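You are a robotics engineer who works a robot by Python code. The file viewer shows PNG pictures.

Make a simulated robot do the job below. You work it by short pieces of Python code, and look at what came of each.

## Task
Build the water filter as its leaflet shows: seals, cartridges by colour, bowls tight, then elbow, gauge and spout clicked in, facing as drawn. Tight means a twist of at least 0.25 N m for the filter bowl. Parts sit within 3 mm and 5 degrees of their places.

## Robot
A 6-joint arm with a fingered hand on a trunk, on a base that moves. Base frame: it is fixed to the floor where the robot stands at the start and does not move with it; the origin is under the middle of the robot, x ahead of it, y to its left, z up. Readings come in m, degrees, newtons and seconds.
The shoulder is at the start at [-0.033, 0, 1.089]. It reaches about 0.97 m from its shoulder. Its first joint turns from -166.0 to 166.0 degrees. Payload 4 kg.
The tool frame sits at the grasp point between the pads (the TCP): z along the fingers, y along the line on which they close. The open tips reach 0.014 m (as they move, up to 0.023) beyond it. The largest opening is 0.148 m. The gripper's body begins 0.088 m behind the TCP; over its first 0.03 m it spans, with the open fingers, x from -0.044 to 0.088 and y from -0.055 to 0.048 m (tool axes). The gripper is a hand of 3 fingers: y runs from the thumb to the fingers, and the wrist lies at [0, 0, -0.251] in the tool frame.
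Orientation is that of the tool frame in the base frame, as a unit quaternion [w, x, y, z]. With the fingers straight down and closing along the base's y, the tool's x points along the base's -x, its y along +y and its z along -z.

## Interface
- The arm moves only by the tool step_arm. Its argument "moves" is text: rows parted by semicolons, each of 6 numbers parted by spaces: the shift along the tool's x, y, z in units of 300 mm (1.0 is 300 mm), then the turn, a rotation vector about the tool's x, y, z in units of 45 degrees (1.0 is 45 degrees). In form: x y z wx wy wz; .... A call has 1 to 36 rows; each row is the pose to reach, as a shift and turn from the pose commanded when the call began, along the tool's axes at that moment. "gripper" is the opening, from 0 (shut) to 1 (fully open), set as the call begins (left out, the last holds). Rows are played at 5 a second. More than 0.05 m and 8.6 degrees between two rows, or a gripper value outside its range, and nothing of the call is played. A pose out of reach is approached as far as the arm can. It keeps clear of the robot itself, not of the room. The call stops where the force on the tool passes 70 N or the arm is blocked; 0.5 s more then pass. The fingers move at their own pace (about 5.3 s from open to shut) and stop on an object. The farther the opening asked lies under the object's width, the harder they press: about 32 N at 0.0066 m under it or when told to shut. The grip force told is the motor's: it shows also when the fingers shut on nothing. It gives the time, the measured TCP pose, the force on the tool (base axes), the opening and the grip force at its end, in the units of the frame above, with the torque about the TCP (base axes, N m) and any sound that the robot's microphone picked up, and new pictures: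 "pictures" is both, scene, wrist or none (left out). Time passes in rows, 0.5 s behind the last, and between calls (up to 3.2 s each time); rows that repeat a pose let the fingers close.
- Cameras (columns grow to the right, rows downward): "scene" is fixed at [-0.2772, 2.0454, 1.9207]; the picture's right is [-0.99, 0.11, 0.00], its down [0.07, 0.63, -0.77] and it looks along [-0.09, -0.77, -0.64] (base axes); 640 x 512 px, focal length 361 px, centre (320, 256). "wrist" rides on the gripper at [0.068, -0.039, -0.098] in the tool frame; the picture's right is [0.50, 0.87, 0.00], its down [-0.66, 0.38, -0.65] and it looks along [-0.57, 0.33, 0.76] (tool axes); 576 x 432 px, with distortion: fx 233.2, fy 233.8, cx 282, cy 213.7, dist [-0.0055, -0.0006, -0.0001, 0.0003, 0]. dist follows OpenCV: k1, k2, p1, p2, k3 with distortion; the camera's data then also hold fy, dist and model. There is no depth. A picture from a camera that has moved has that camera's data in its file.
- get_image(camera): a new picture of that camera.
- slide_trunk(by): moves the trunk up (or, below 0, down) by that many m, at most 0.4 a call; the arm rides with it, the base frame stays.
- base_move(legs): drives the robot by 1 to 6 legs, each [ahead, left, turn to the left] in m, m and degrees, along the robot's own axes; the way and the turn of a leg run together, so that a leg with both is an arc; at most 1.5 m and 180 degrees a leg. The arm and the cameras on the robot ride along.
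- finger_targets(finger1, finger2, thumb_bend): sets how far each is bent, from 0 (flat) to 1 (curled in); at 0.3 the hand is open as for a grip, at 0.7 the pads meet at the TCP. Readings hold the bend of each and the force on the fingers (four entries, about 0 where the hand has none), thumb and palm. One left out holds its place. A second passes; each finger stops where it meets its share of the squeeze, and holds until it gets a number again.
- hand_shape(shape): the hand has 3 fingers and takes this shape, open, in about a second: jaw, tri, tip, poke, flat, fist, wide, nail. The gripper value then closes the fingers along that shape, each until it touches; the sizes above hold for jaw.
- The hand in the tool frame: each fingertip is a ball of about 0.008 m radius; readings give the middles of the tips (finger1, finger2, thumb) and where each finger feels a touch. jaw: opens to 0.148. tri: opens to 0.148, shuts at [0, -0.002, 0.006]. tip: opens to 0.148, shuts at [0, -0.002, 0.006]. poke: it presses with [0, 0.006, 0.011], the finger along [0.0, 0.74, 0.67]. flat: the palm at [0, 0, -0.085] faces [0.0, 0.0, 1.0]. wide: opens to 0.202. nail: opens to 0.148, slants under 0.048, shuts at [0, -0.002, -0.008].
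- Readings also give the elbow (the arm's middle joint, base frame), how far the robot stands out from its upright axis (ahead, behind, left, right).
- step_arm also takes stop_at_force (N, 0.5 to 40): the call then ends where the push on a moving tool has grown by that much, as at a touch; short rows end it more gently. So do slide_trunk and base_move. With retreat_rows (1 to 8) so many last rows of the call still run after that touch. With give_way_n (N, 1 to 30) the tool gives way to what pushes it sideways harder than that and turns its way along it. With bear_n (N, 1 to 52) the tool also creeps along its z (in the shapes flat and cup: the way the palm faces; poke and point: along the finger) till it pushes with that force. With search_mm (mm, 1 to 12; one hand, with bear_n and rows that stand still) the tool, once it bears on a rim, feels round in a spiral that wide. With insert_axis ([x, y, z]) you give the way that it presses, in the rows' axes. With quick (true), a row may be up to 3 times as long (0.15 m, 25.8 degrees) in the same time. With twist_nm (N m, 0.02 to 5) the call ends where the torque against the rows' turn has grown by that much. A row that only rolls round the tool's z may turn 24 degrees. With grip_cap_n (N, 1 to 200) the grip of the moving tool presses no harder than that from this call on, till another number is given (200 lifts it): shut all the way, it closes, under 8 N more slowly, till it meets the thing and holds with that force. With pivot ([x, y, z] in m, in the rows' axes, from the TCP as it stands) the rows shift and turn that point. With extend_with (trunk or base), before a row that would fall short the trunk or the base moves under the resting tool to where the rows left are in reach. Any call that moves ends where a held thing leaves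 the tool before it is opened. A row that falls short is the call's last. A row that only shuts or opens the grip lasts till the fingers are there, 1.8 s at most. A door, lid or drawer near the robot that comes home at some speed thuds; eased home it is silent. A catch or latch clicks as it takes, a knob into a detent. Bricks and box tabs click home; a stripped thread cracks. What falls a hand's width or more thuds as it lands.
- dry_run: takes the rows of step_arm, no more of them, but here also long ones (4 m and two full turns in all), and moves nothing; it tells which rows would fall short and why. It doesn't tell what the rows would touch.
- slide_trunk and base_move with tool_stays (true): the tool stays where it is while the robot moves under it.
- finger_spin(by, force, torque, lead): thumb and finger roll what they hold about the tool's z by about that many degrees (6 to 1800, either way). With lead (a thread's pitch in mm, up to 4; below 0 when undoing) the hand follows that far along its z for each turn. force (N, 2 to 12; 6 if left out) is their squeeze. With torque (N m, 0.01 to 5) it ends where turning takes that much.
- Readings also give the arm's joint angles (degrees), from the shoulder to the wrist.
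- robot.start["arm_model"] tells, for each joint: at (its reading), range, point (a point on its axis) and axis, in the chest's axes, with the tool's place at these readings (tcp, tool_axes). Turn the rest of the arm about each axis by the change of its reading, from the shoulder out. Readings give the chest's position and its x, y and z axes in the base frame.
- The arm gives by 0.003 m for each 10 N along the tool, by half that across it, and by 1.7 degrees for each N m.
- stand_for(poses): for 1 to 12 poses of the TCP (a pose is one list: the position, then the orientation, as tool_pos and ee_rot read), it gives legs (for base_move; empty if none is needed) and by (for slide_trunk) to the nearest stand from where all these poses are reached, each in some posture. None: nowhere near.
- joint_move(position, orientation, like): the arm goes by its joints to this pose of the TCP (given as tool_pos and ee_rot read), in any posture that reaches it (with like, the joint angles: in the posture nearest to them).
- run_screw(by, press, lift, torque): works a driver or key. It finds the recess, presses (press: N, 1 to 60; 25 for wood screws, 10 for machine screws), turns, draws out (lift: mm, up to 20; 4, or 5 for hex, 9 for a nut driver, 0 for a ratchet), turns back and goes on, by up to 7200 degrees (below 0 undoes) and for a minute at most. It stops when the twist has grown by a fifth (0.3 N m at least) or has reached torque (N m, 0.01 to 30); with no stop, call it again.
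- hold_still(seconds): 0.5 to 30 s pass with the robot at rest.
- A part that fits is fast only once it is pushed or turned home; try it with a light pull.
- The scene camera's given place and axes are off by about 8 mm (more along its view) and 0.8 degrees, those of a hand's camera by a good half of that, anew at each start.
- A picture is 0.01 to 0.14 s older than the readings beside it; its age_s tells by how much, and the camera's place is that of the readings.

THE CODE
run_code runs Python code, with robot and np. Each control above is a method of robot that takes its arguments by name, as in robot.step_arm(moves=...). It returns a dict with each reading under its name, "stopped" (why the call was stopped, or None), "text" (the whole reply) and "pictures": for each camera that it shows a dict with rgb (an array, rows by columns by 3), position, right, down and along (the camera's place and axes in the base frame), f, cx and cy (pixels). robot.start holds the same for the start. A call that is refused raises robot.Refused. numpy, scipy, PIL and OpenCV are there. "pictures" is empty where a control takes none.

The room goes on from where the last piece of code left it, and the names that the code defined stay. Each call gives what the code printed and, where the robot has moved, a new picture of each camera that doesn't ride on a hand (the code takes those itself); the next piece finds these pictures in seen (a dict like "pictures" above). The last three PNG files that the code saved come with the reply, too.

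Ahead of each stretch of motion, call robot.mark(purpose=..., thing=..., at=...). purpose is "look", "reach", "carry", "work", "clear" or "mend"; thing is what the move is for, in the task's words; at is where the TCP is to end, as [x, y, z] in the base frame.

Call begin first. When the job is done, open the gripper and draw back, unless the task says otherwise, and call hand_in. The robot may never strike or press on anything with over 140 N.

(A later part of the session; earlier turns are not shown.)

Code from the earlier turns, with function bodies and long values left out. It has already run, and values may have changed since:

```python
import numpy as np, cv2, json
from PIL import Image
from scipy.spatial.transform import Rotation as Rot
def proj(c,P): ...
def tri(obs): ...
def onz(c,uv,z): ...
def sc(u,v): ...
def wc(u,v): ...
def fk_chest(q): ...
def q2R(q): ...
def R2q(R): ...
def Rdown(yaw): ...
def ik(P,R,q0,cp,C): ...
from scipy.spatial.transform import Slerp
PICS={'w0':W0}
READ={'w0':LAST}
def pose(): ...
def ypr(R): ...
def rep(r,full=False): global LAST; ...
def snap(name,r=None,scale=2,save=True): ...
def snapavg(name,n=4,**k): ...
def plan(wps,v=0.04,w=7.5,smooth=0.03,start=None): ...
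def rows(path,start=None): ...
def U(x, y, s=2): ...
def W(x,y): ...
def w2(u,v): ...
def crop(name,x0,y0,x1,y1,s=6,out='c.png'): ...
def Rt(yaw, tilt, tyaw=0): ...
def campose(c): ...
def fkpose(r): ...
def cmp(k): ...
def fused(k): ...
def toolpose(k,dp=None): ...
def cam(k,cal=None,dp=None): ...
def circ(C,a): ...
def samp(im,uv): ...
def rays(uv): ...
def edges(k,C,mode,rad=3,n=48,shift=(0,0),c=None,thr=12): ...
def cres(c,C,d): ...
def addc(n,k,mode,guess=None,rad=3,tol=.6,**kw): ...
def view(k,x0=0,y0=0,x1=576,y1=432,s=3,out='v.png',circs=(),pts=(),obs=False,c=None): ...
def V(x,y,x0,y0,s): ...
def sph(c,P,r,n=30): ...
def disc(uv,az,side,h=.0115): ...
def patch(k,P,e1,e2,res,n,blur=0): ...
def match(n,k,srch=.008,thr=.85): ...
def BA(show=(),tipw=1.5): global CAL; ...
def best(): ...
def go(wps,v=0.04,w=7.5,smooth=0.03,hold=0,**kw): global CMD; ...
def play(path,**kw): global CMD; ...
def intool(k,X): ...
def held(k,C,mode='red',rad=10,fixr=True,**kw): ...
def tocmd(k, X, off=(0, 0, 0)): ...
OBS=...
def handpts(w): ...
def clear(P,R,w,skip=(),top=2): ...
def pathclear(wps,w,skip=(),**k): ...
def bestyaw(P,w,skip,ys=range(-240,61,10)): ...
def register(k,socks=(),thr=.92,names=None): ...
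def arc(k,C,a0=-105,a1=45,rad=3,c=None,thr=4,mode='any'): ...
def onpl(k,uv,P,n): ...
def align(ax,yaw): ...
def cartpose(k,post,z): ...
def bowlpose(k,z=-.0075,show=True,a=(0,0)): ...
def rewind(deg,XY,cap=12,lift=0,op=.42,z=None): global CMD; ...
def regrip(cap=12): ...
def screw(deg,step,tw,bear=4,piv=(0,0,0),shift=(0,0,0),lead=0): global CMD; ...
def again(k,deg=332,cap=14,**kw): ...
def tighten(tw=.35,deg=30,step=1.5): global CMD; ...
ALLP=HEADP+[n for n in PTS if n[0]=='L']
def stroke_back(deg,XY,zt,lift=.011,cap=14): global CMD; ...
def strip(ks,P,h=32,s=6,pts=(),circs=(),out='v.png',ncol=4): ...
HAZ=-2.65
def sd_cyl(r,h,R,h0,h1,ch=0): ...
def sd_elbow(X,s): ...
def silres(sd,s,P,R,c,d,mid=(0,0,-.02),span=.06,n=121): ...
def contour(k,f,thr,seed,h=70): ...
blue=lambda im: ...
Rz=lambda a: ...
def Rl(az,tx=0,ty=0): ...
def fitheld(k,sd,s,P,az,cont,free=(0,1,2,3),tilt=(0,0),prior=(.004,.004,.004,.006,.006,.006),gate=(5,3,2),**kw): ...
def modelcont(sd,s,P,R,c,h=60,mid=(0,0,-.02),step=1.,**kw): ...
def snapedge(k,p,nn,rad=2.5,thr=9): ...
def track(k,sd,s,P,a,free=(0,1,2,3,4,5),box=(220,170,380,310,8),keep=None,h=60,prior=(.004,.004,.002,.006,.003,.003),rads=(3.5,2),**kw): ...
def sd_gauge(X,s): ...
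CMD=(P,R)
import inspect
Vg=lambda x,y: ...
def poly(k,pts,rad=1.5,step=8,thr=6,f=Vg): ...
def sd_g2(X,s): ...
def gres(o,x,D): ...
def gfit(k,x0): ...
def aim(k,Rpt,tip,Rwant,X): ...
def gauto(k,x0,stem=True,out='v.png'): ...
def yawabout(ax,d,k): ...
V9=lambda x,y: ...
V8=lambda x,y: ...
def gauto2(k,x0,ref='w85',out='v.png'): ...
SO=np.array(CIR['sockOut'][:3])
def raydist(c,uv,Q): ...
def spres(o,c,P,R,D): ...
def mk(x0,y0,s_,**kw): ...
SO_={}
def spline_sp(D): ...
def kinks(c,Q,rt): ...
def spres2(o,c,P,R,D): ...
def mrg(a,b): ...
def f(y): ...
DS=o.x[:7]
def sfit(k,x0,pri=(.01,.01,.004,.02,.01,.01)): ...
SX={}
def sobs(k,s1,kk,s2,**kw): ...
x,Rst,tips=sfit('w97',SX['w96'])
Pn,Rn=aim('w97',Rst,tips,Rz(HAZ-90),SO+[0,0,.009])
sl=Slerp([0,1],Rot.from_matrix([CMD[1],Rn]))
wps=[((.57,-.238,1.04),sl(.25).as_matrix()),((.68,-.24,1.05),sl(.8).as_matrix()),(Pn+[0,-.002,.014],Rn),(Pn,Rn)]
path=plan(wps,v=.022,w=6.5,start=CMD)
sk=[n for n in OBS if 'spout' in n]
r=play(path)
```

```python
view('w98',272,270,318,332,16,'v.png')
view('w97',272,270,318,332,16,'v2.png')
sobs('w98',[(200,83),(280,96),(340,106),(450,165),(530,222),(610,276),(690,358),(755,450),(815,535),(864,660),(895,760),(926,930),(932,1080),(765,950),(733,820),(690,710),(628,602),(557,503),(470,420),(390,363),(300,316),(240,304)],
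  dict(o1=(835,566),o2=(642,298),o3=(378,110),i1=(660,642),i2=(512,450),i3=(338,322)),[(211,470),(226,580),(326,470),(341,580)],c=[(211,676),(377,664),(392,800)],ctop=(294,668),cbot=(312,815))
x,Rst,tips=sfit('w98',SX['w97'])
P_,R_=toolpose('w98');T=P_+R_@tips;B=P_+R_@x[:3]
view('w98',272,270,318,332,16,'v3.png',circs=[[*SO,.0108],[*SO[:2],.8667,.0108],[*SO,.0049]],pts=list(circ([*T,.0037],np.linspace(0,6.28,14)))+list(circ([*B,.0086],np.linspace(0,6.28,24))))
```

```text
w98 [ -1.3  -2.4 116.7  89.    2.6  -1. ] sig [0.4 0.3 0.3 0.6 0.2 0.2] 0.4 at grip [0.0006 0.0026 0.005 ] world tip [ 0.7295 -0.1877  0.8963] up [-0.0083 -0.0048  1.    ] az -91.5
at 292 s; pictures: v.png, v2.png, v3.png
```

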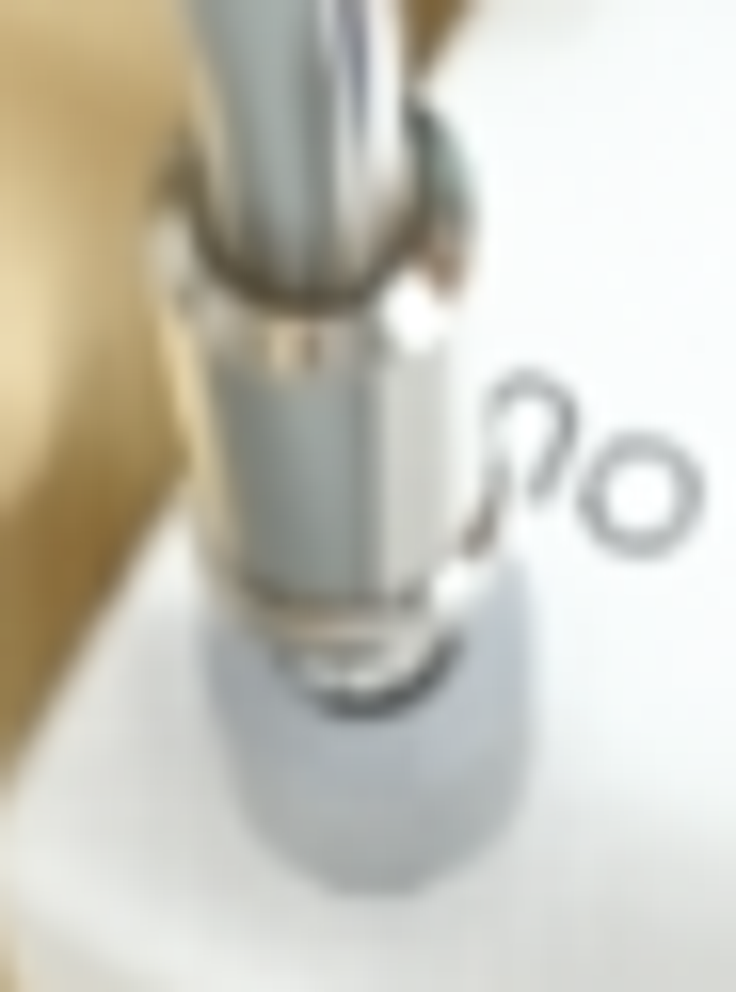

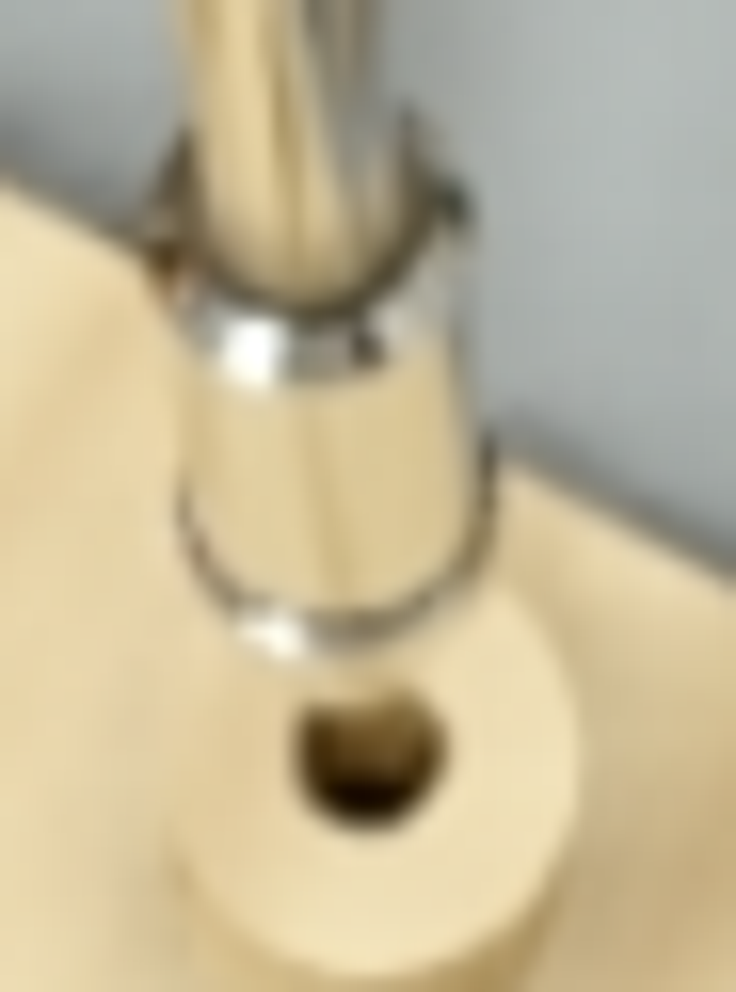

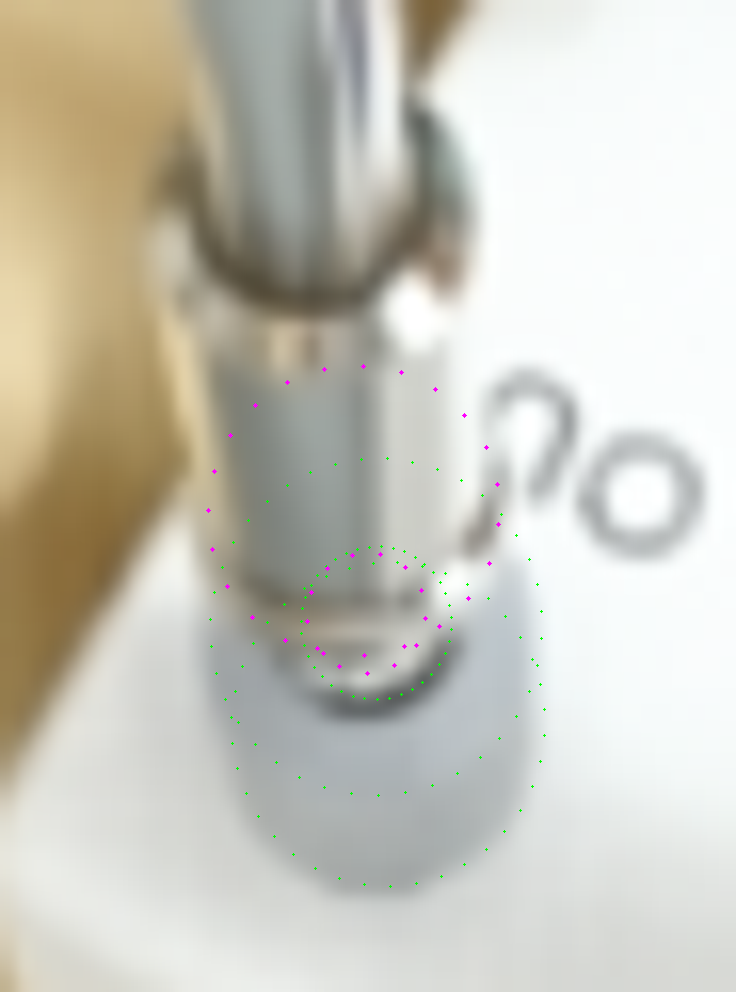

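```python
SOk=onz(cam('w98'),V(366,635,272,270,16),.8858) if len(inspect.signature(onz).parameters)==3 else onz(cam('w98'),*V(366,635,272,270,16),.8858)
SOk=np.ravel(SOk);print(SOk)
assert np.linalg.norm(SOk-SO)<.003
Pn,Rn=aim('w98',Rst,tips,Rz(-92.5),SOk+[0,0,.0025]);print(Pn-CMD[0],ypr(Rn))
robot.mark(purpose='carry',thing='spout',at=list(Pn))
r=go([(Pn,Rn)],v=.0025,w=1,stop_at_force=3)
snapavg('w99',n=8,save=False)
register('w99',(),names=ALLP,thr=.88)
def sview(k,x):
    P_,R_=toolpose(k);R=Rl(*x[3:]*1e3);T=P_+R_@(x[:3]+R@[0,0,-.017]);B=P_+R_@x[:3];print('tip by old hold',T)
    view(k,272,270,318,332,16,'v3.png',circs=[[*SOk,.0108],[*SOk[:2],.8667,.0108],[*SOk,.0058]],pts=list(circ([*T,.0047],np.linspace(0,6.28,14)))+list(circ([*B,.0086],np.linspace(0,6.28,24)))+list(circ([*(B+R_@R@[0,0,DS[5]]),.0086],np.linspace(0,6.28,24))))
    view(k,175,70,305,210,8,'v.png');im=np.array(Image.open('v.png'))
    for uv in SO_['w98']['s']: cv2.circle(im,(int(round((575-uv[0]-175+.5)*8-.5)),int(round((431-uv[1]-70+.5)*8-.5))),2,(255,0,255),-1)
    Image.fromarray(im).save('v.png')
sview('w99',SX['w98'])
```

```text
[ 0.7277 -0.1891  0.8858]
[-0.0006 -0.0008 -0.008 ] [176.3975   0.5374   2.318 ]
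t 293.8 stop None pos [ 0.7259 -0.1874  1.0233] ypr [176.35   0.88   2.5 ] F [0.6, -0.2, -0.3] M [-0.01, 0.02, 0.01] w 0.0032 gf 12.8 ff [13.1, 11.8, 0.0, 0.0, 11.1, 0.1]
  extra {'touch': [[0.005, 0.0043, 0.0051], [-0.0039, 0.0049, 0.0059], [0.0005, -0.0027, 0.0052]], "joints allow a turn about the tool's z of": [90.0, -240.0]}
  best [ 0.726  -0.1879  1.0232] best-cmd [-0.6 -0.1  4.3] [-0.21 -0.37 -0.12]
{'H4': 0.95}
w99 dp [ 0.8  0.7 -0.1] [ 0.01 -0.01 -0.02] res [-0.1 -0.2]
tip by old hold [ 0.7272 -0.1895  0.8891]
at 294 s; pictures: scene, v3.png, v.png
```

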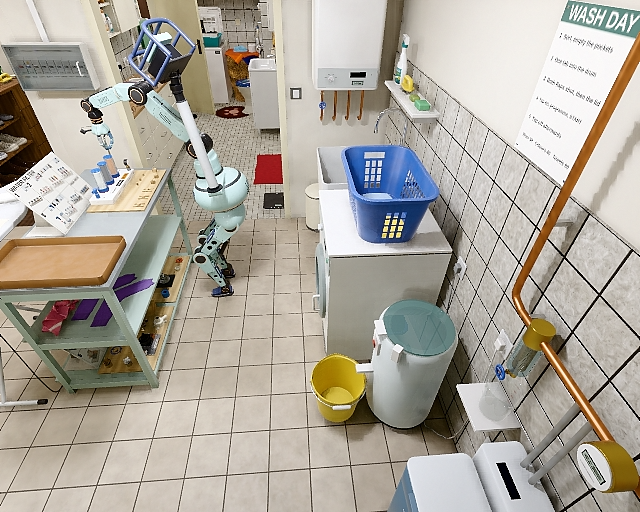

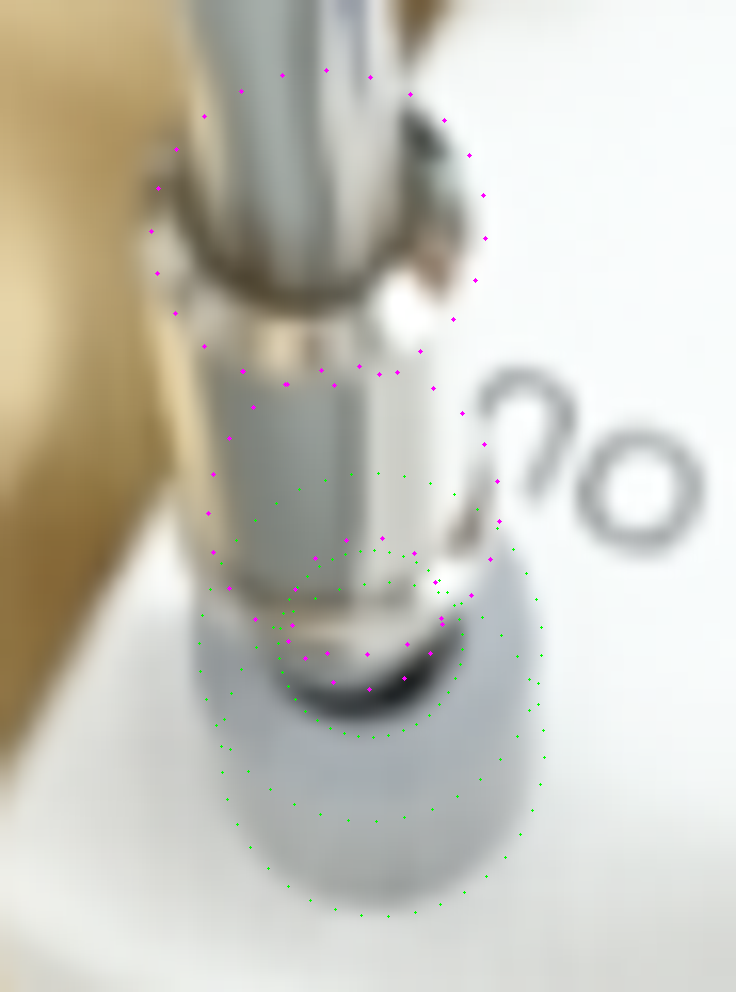

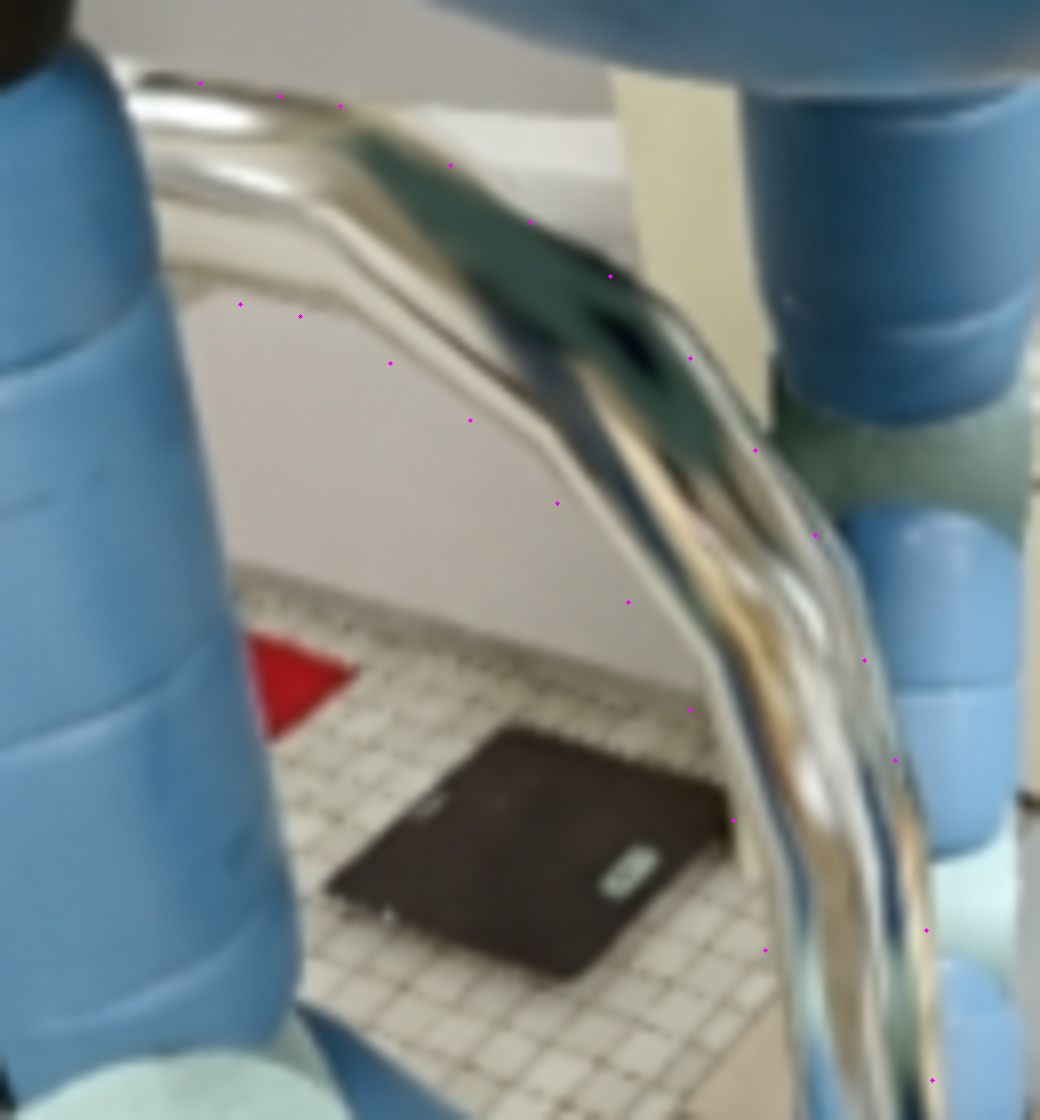

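```python
P1=CMD[0]+[0,.0007,-.001];P2=P1-[0,0,.0155]
robot.mark(purpose='work',thing='spout',at=list(P2))
r=go([(P1,None),(P2,None)],v=.002,smooth=0,stop_at_force=3)
snapavg('w100',n=8,save=False)
register('w100',(),names=ALLP,thr=.88)
sview('w100',SX['w98'])
view('w100',255,200,325,335,8,'v2.png')
```

```text
t 296.3 stop None pos [ 0.7263 -0.1865  1.0062] ypr [176.35   0.88   2.5 ] F [-0.3, -0.7, -0.2] M [-0.02, -0.03, -0.02] w 0.0046 gf 12.9 ff [13.6, 12.2, 0.0, 0.0, 11.3, 0.0]
  extra {'touch': [[0.0048, 0.0043, 0.0058], [-0.0043, 0.0033, 0.0063], [-0.0001, -0.0023, 0.006]], "joints allow a turn about the tool's z of": [90.0, -240.0]}
  best [ 0.7261 -0.1866  1.0056] best-cmd [-0.6  0.4  3.2] [-0.19 -0.32 -0.08]
{'H4': 0.96}
w100 dp [ 1.   0.6 -0.1] [ 0.01 -0.01 -0.02] res [-0.  -0.2]
tip by old hold [ 0.7273 -0.1887  0.8716]
at 296 s; pictures: scene, v3.png, v.png, v2.png
```

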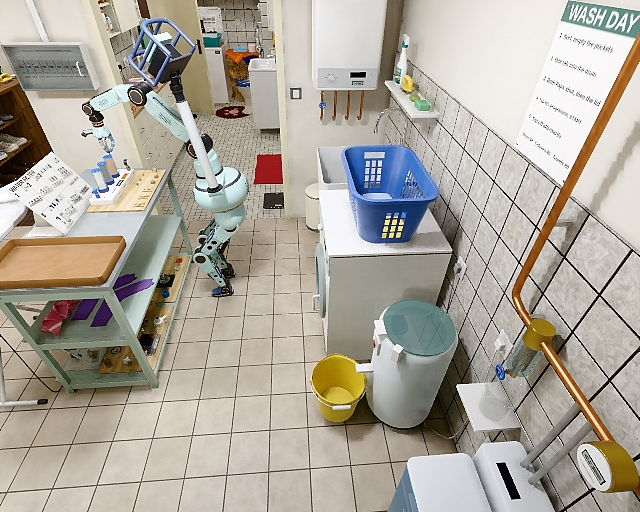

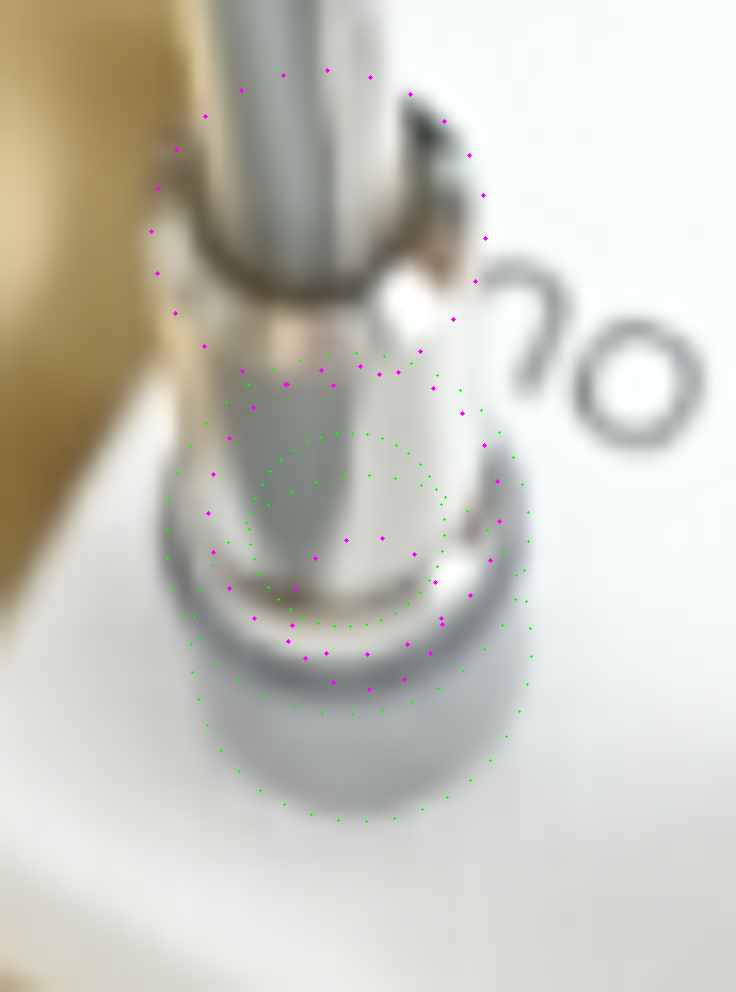

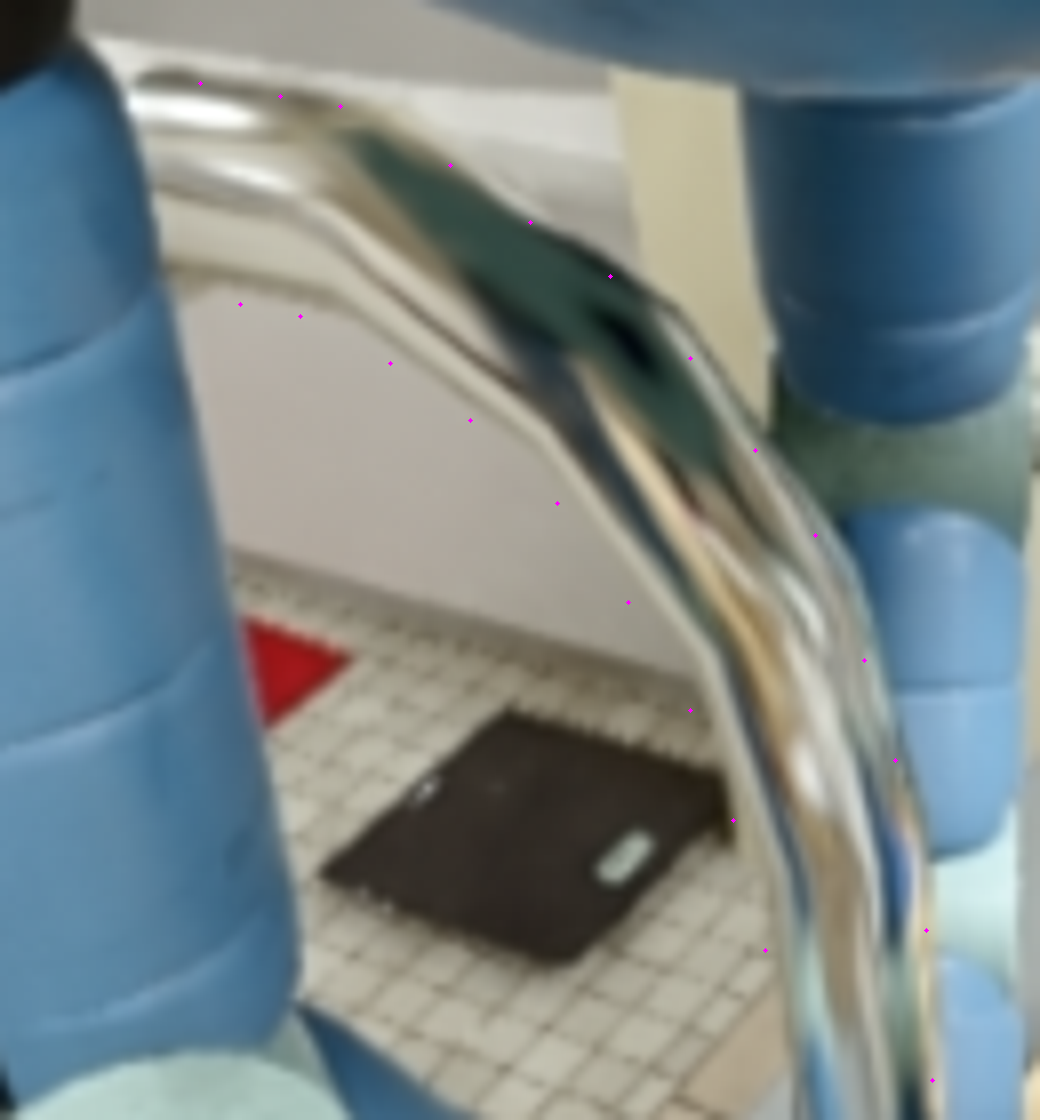

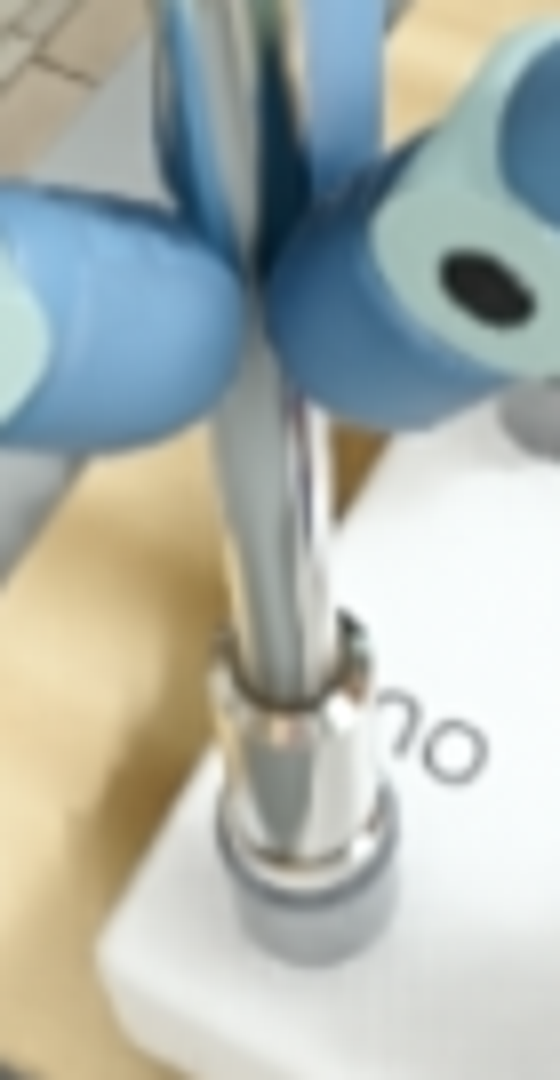

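```python
sobs('w100',[(220,72),(300,86),(360,96),(470,157),(550,218),(630,274),(710,358),(768,445),(833,535),(878,660),(907,760),(937,930),(942,1080),(776,950),(745,820),(702,705),(645,600),(577,503),(495,418),(415,358),(325,309),(265,297)],
  dict(o1=(853,566),o2=(667,298),o3=(405,105),o4=(160,64),i1=(676,642),i2=(532,448),i3=(364,318),i4=(212,286)),[(215,470),(227,580),(328,470),(339,580)],c=[(210,672),(376,662),(390,798)],ctop=(292,666),cbot=(308,813))
x,Rst,tips=sfit('w100',SX['w98'])
```

```text
w100 [ -1.4  -1.9 116.7  90.5   2.1  -1. ] sig [0.4 0.3 0.2 0.6 0.2 0.2] 0.57 at grip [0.0005 0.0022 0.005 ] world tip [ 0.7272 -0.1894  0.8715] up [0.0018 0.007  1.    ] az -94.2
at 296 s; pictures: none, as the robot has not moved
```

```python
P1,Rn=yawabout(np.array([.7274,-.1886,1.]),1.3,'w100');P1=P1-[0,0,.001];P2=P1-[0,0,.0075]
robot.mark(purpose='work',thing='spout',at=list(P2))
r=go([(P1,Rn),(P2,Rn)],v=.0013,w=.7,smooth=0,stop_at_force=15)
print(CMD[0])
snapavg('w101',n=8,save=False)
register('w101',(),names=ALLP,thr=.88)
sview('w101',SX['w100'])
```

```text
t 298.6 stop None pos [ 0.7264 -0.1864  1.0024] ypr [177.5    1.09   2.61] F [-0.2, 0.0, 8.4] M [0.01, -0.03, 0.0] w 0.0048 gf 18.1 ff [19.2, 17.8, 0.0, 0.0, 16.5, 0.0]
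  extra {'touch': [[0.0056, 0.0041, 0.0061], [-0.0039, 0.004, 0.0053], [0.0014, -0.0028, 0.0051]], "joints allow a turn about the tool's z of": [90.0, -240.0], 'heard': 'snap'}
  best [ 0.7261 -0.1875  1.0019] best-cmd [-0.5 -0.4  8. ] [-0.31 -0.55 -0.21]
[ 0.7266 -0.1871  0.9939]
{'H4': 0.96}
w101 dp [ 0.6  0.6 -0. ] [ 0.01 -0.01 -0.01] res [-0.1 -0.1]
tip by old hold [ 0.7273 -0.1901  0.8679]
at 299 s; pictures: scene, v3.png, v.png
```

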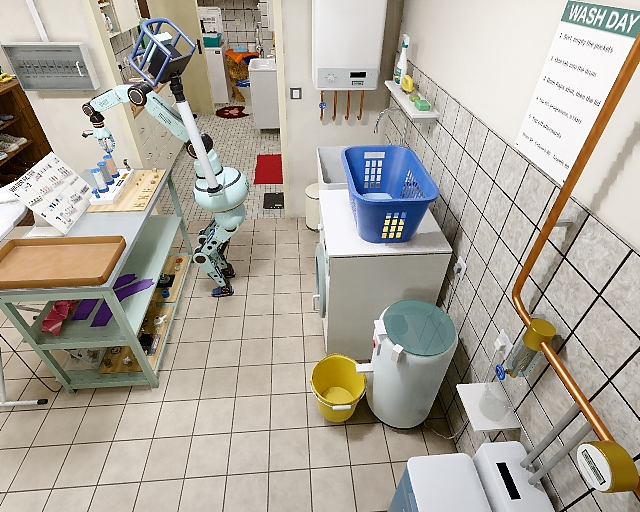

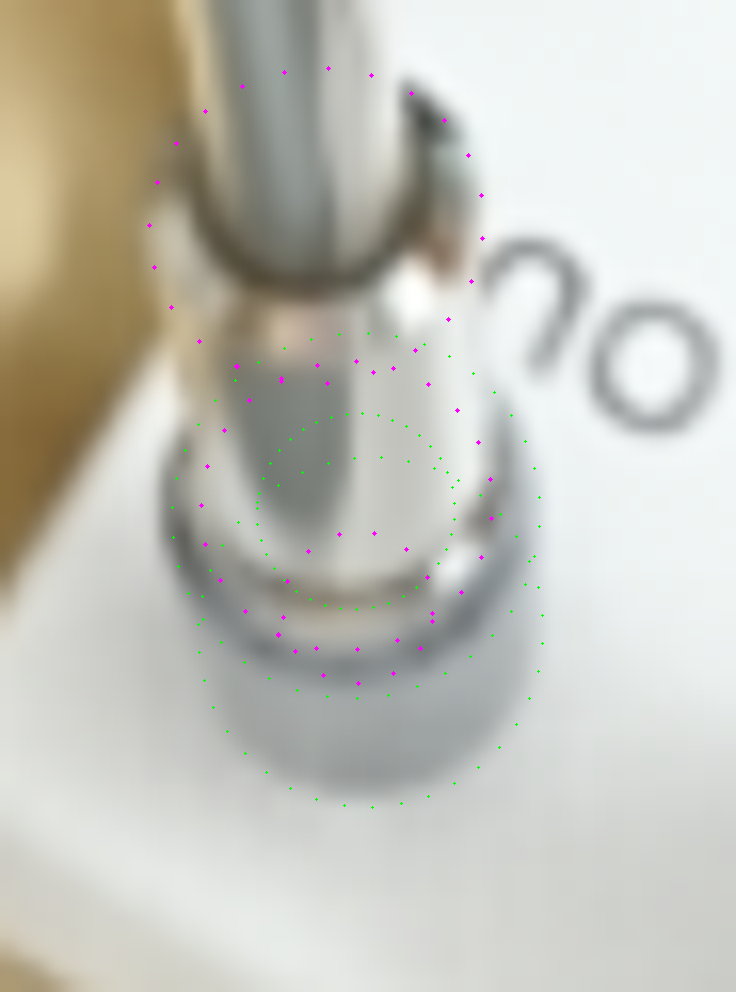

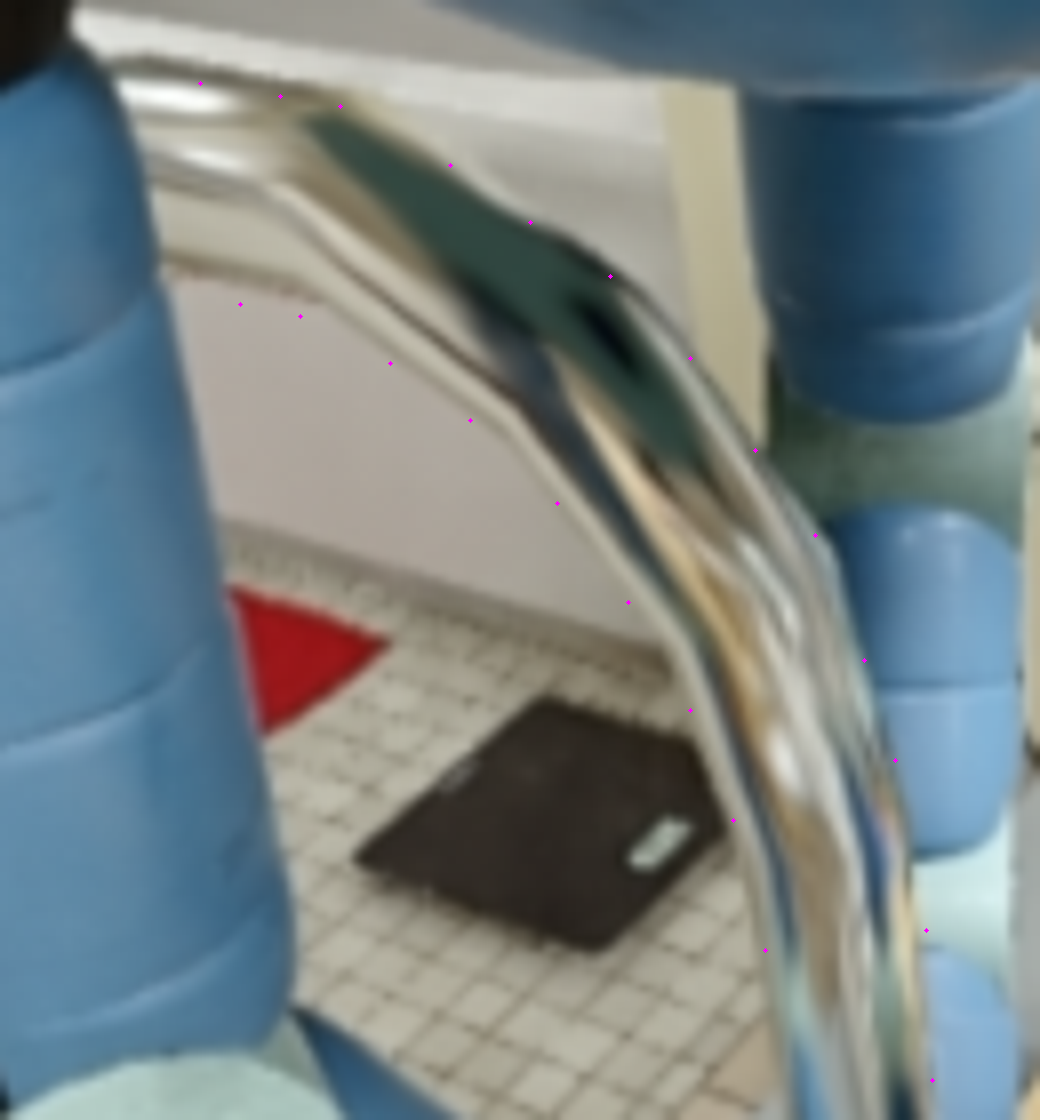

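```python
Pn=CMD[0]+[0,0,.007]
robot.mark(purpose='work',thing='spout',at=list(Pn))
r=go([(Pn,None)],v=.0015,hold=3)
```

```text
t 300.9 stop None pos [ 0.7258 -0.1867  1.0031] ypr [177.5    0.86   2.5 ] F [0.1, 0.5, -3.8] M [0.01, 0.0, 0.02] w 0.0043 gf 17.6 ff [17.4, 15.5, 0.0, 0.1, 14.6, 0.0]
  extra {'mean force': [0.37, -0.13, -4.37], 'touch': [[0.0051, 0.0046, 0.0059], [-0.0042, 0.0044, 0.0064], [-0.0001, -0.0027, 0.0059]], "joints allow a turn about the tool's z of": [90.0, -240.0]}
  best [ 0.7261 -0.1876  1.0026] best-cmd [-0.5 -0.5  1.7] [-0.2  -0.28 -0.16]
at 301 s; pictures: scene
```

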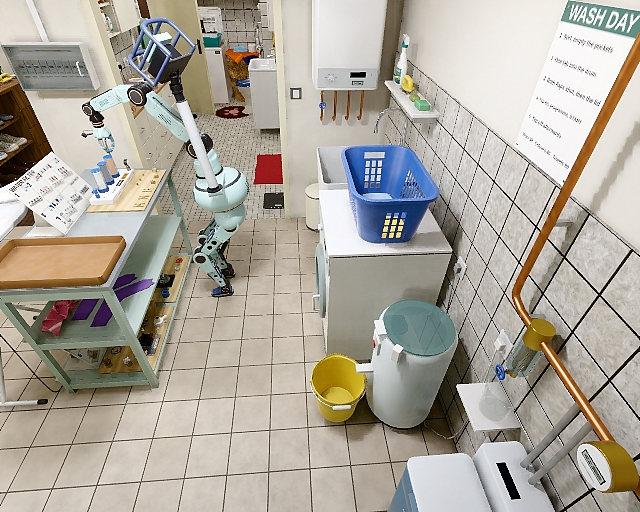

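```python
cl=clear(best()[0]-[0,0,.001],CMD[1],.042,sk,2);print(cl);assert cl[0][0]>6
robot.mark(purpose='clear',thing='spout',at=[.726,-.187,1.11])
Pn=CMD[0]-[0,0,.0018]
r=play([(Pn,CMD[1])]*5,gripper=.285)
snapavg('w102',n=8,save=False)
register('w102',(),names=ALLP,thr=.88)
view('w102',175,70,305,210,8,'v.png')
view('w102',255,200,325,335,8,'v2.png')
```

```text
[(8.6, 'bowlR'), (56.0, 'gauge')]
t 302.0 stop None pos [ 0.7252 -0.1867  1.0024] ypr [177.5    0.97   2.5 ] F [0.5, 0.8, -0.6] M [-0.01, -0.01, 0.02] w 0.0433 gf 0.0 ff [0.0, 0.0, 0.1, 0.1, 0.1, 0.0]
  extra {'mean force': [0.48, 0.16, -0.23], "joints allow a turn about the tool's z of": [90.0, -240.0]}
  best [ 0.7257 -0.1875  1.0025] best-cmd [-1.  -0.4  3.4] [-0.22 -0.39 -0.16]
{'H4': 0.96}
w102 dp [ 0.8  0.9 -0. ] [ 0.01 -0.01 -0.02] res [-0.1 -0.2]
at 302 s; pictures: scene, v.png, v2.png
```

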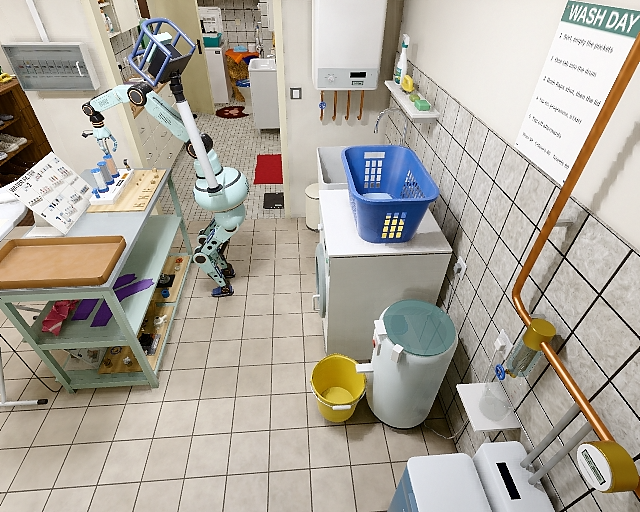

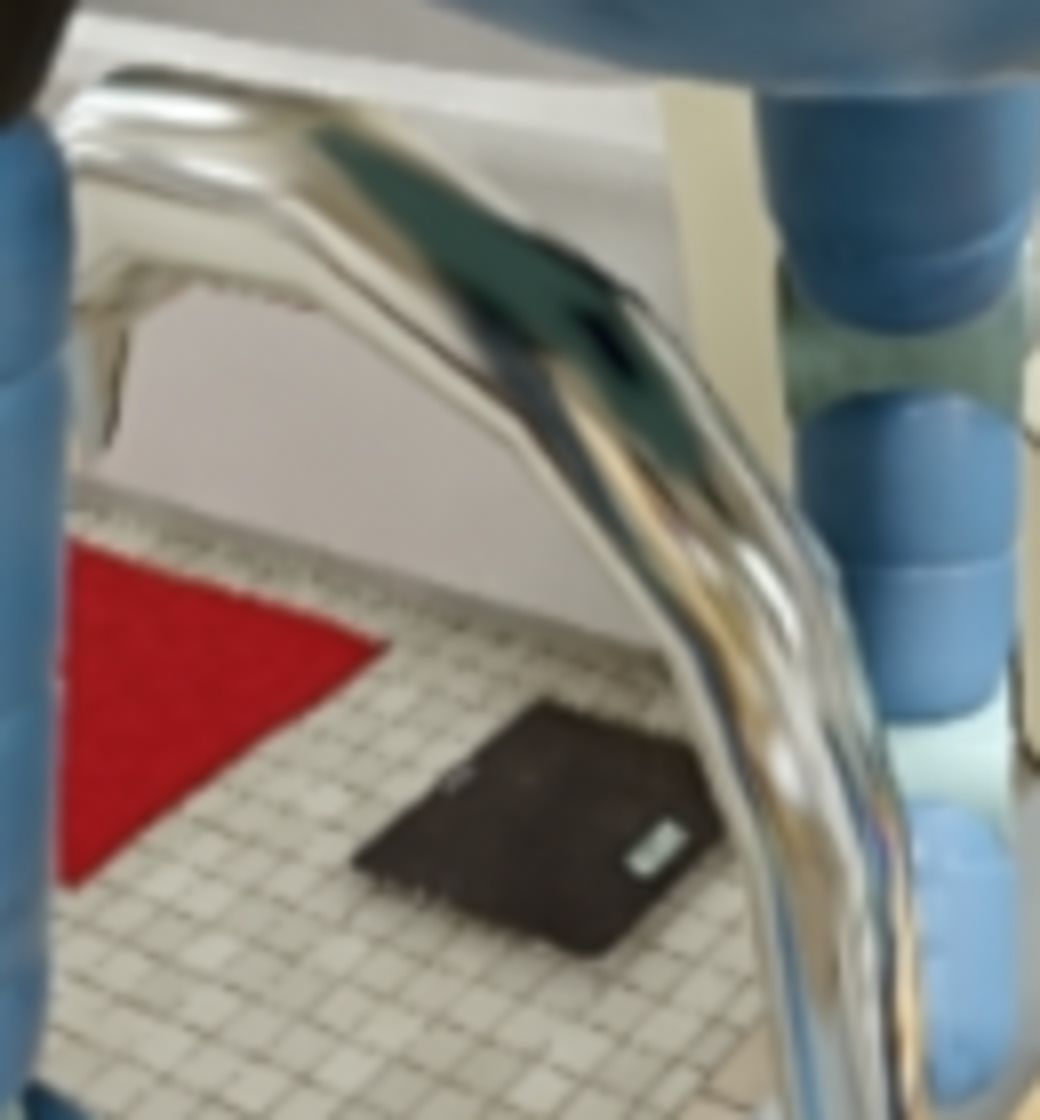

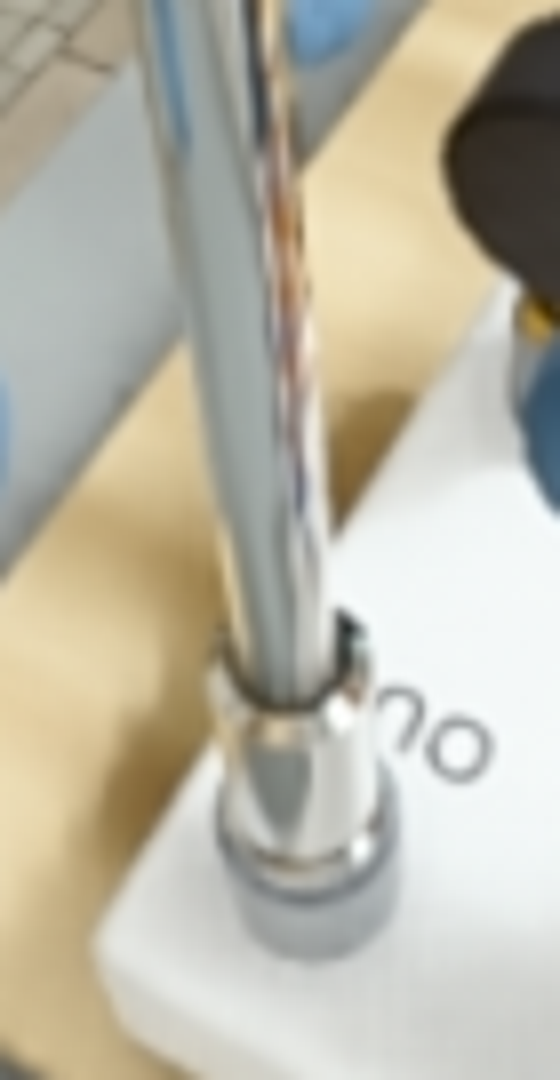

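```python
sobs('w102',[(190,70),(270,83),(340,96),(440,152),(520,213),(600,268),(685,353),(745,442),(805,527),(858,660),(890,760),(919,930),(926,1080),(757,950),(728,820),(682,705),(627,600),(558,503),(465,412),(385,355),(295,308),(235,296),(150,312),(117,400)],
  dict(o1=(828,560),o2=(637,290),o3=(375,102),o4=(128,60),i1=(654,638),i2=(508,444),i3=(335,316),i4=(185,286)),[(175,280),(197,430),(222,580),(311,280),(324,430),(338,580)],c=[(210,672),(376,660),(391,796)],ctop=(293,665),cbot=(310,812))
x,Rst,tips=sfit('w102',SX['w100'])
P_,R_=toolpose('w102');Q=P_+(x[:3]+spline_sp(DS)@Rst.T)@R_.T
OBS['spout']=(*Q[0][:2],.006,.88,Q[1][2]);OBS['spout_c']=(*Q[0][:2],.011,.86,.925)
for i in range(7): OBS['spout%d'%i]=(*Q[i+1][:2],.0065,Q[i+1][2]-.006,Q[i+1][2]+.006)
Rend=Rdown(HAZ-180)
w1=[((.7275,-.186,1.11),Rend)];print(pathclear(w1,.042),Q[:,2].max())
```

```text
w102 [ -1.4  -2.2 116.2  89.9   2.6  -1.2] sig [0.4 0.3 0.2 0.4 0.2 0.2] 0.63 at grip [0.0009 0.0028 0.005 ] world tip [ 0.7266 -0.1894  0.8689] up [ 0.0041 -0.001   1.    ] az -92.3
(8.7, 'spout2') 1.066587196886482
at 302 s; pictures: none, as the robot has not moved
```

```python
Pe=np.array([.54,-.09,1.13])
wps=[((.7275,-.186,1.115),Rend),((.69,-.17,1.15),Rdown(-152)),(Pe,Rdown(-35))]
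print(pathclear(wps,.046,v=.025));path=plan(wps,v=.025,w=7.8,start=CMD)
cs=[clear(P,R,min(.043+.0056*(i+1),.148),(),1)[0] for i,(P,R) in enumerate(path)];print(cs);assert min(cs)[0]>8
robot.mark(purpose='clear',thing='water filter',at=list(Pe))
r=play(path,gripper=1.0)
snapavg('w103',n=8,scale=2,save=True)
register('w103',(),names=ALLP,thr=.88)
```

```text
(7.2, 'bowlR')
[(13.6, 'bowlR'), (17.4, 'spout0'), (16.6, 'spout2'), (20.2, 'spout3'), (32.0, 'spout3'), (42.6, 'spout3'), (50.3, 'spout3'), (59.1, 'spout3'), (68.2, 'spout3'), (73.9, 'spout2'), (78.5, 'spout2'), (85.5, 'spout2'), (87.5, 'spout3'), (87.1, 'spout3'), (86.5, 'spout3'), (85.7, 'spout3'), (85.2, 'spout3'), (85.6, 'spout3'), (87.8, 'spout3'), (92.7, 'spout2'), (99.7, 'spout2'), (109.3, 'spout2'), (121.3, 'spout2'), (132.1, 'bowlR'), (133.6, 'bowlR')]
t 307.4 stop None pos [ 0.537  -0.0894  1.131 ] ypr [-35.02  -0.29  -0.15] F [-0.4, -0.1, 0.6] M [0.02, 0.0, 0.0] w 0.1476 gf 0.0 ff [0.0, 0.0, 0.1, 0.0, 0.0, 0.1]
  extra {"joints allow a turn about the tool's z of": [240.0, -100.0]}
  best [ 0.5377 -0.0896  1.1307] best-cmd [-2.3  0.4  0.7] [-0.34 -0.18 -0.07]
{'H0': 0.92, 'H1': 0.92, 'H2': 0.9, 'H3': 0.96, 'H4': 0.96, 'H5': 0.96, 'H6': 0.98, 'H7': 0.94, 'H8': 0.98, 'L2': 0.9}
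w103 dp [ 0.8 -0.2  0.1] [ 0.   -0.02 -0.03] res [-0.1  0.3 -0.   0.1  0.2  0.1 -0.2  0.1 -0.  -0.1  0.  -0.1 -0.2  0.1  0.1  0.   0.2 -0.3  0.  -0. ]
at 307 s; pictures: scene, w103.png
```

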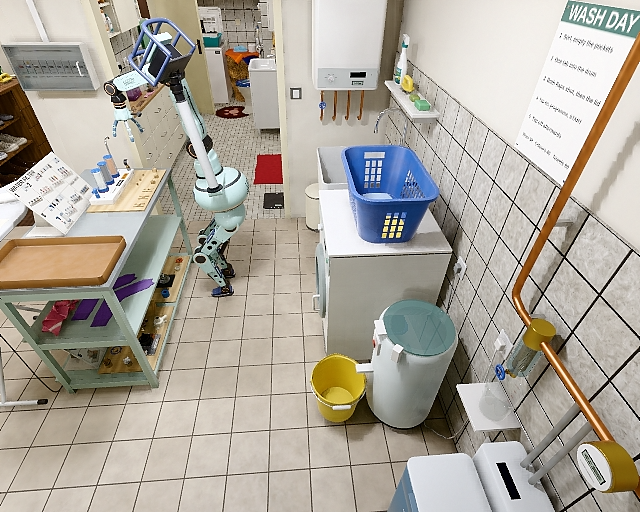

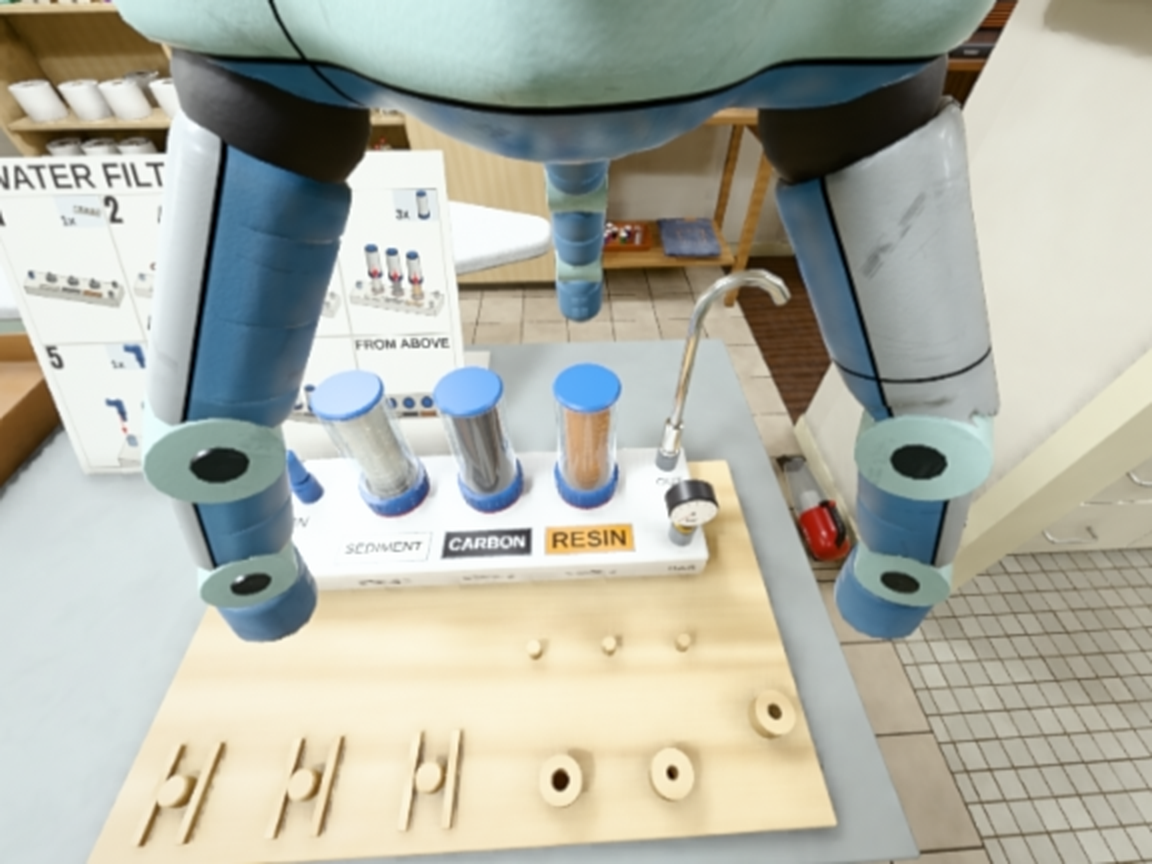

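```python
print({k:(v['t'],v['heard']) for k,v in READ.items() if 'heard' in v})
view('w103',130,120,410,300,4,'v.png',pts=list(Q))
for k in('w2','w3','w4'): print(k,cam(k)['position'])
Image.fromarray(np.hstack([np.array(Image.fromarray(PICS[k]['rgb']).rotate(180)) for k in('w2','w3','w4')])).save('v2.png')
```

```text
{'w70': (239.9, 'snap'), 'w87': (269.7, 'snap'), 'w88': (271.0, 'pop'), 'w101': (298.6, 'snap')}
w2 [ 0.5111 -0.0646  1.1973]
w3 [0.6246 0.1977 1.1076]
w4 [0.463 0.267 1.09 ]
at 307 s; pictures: v.png, v2.png
```

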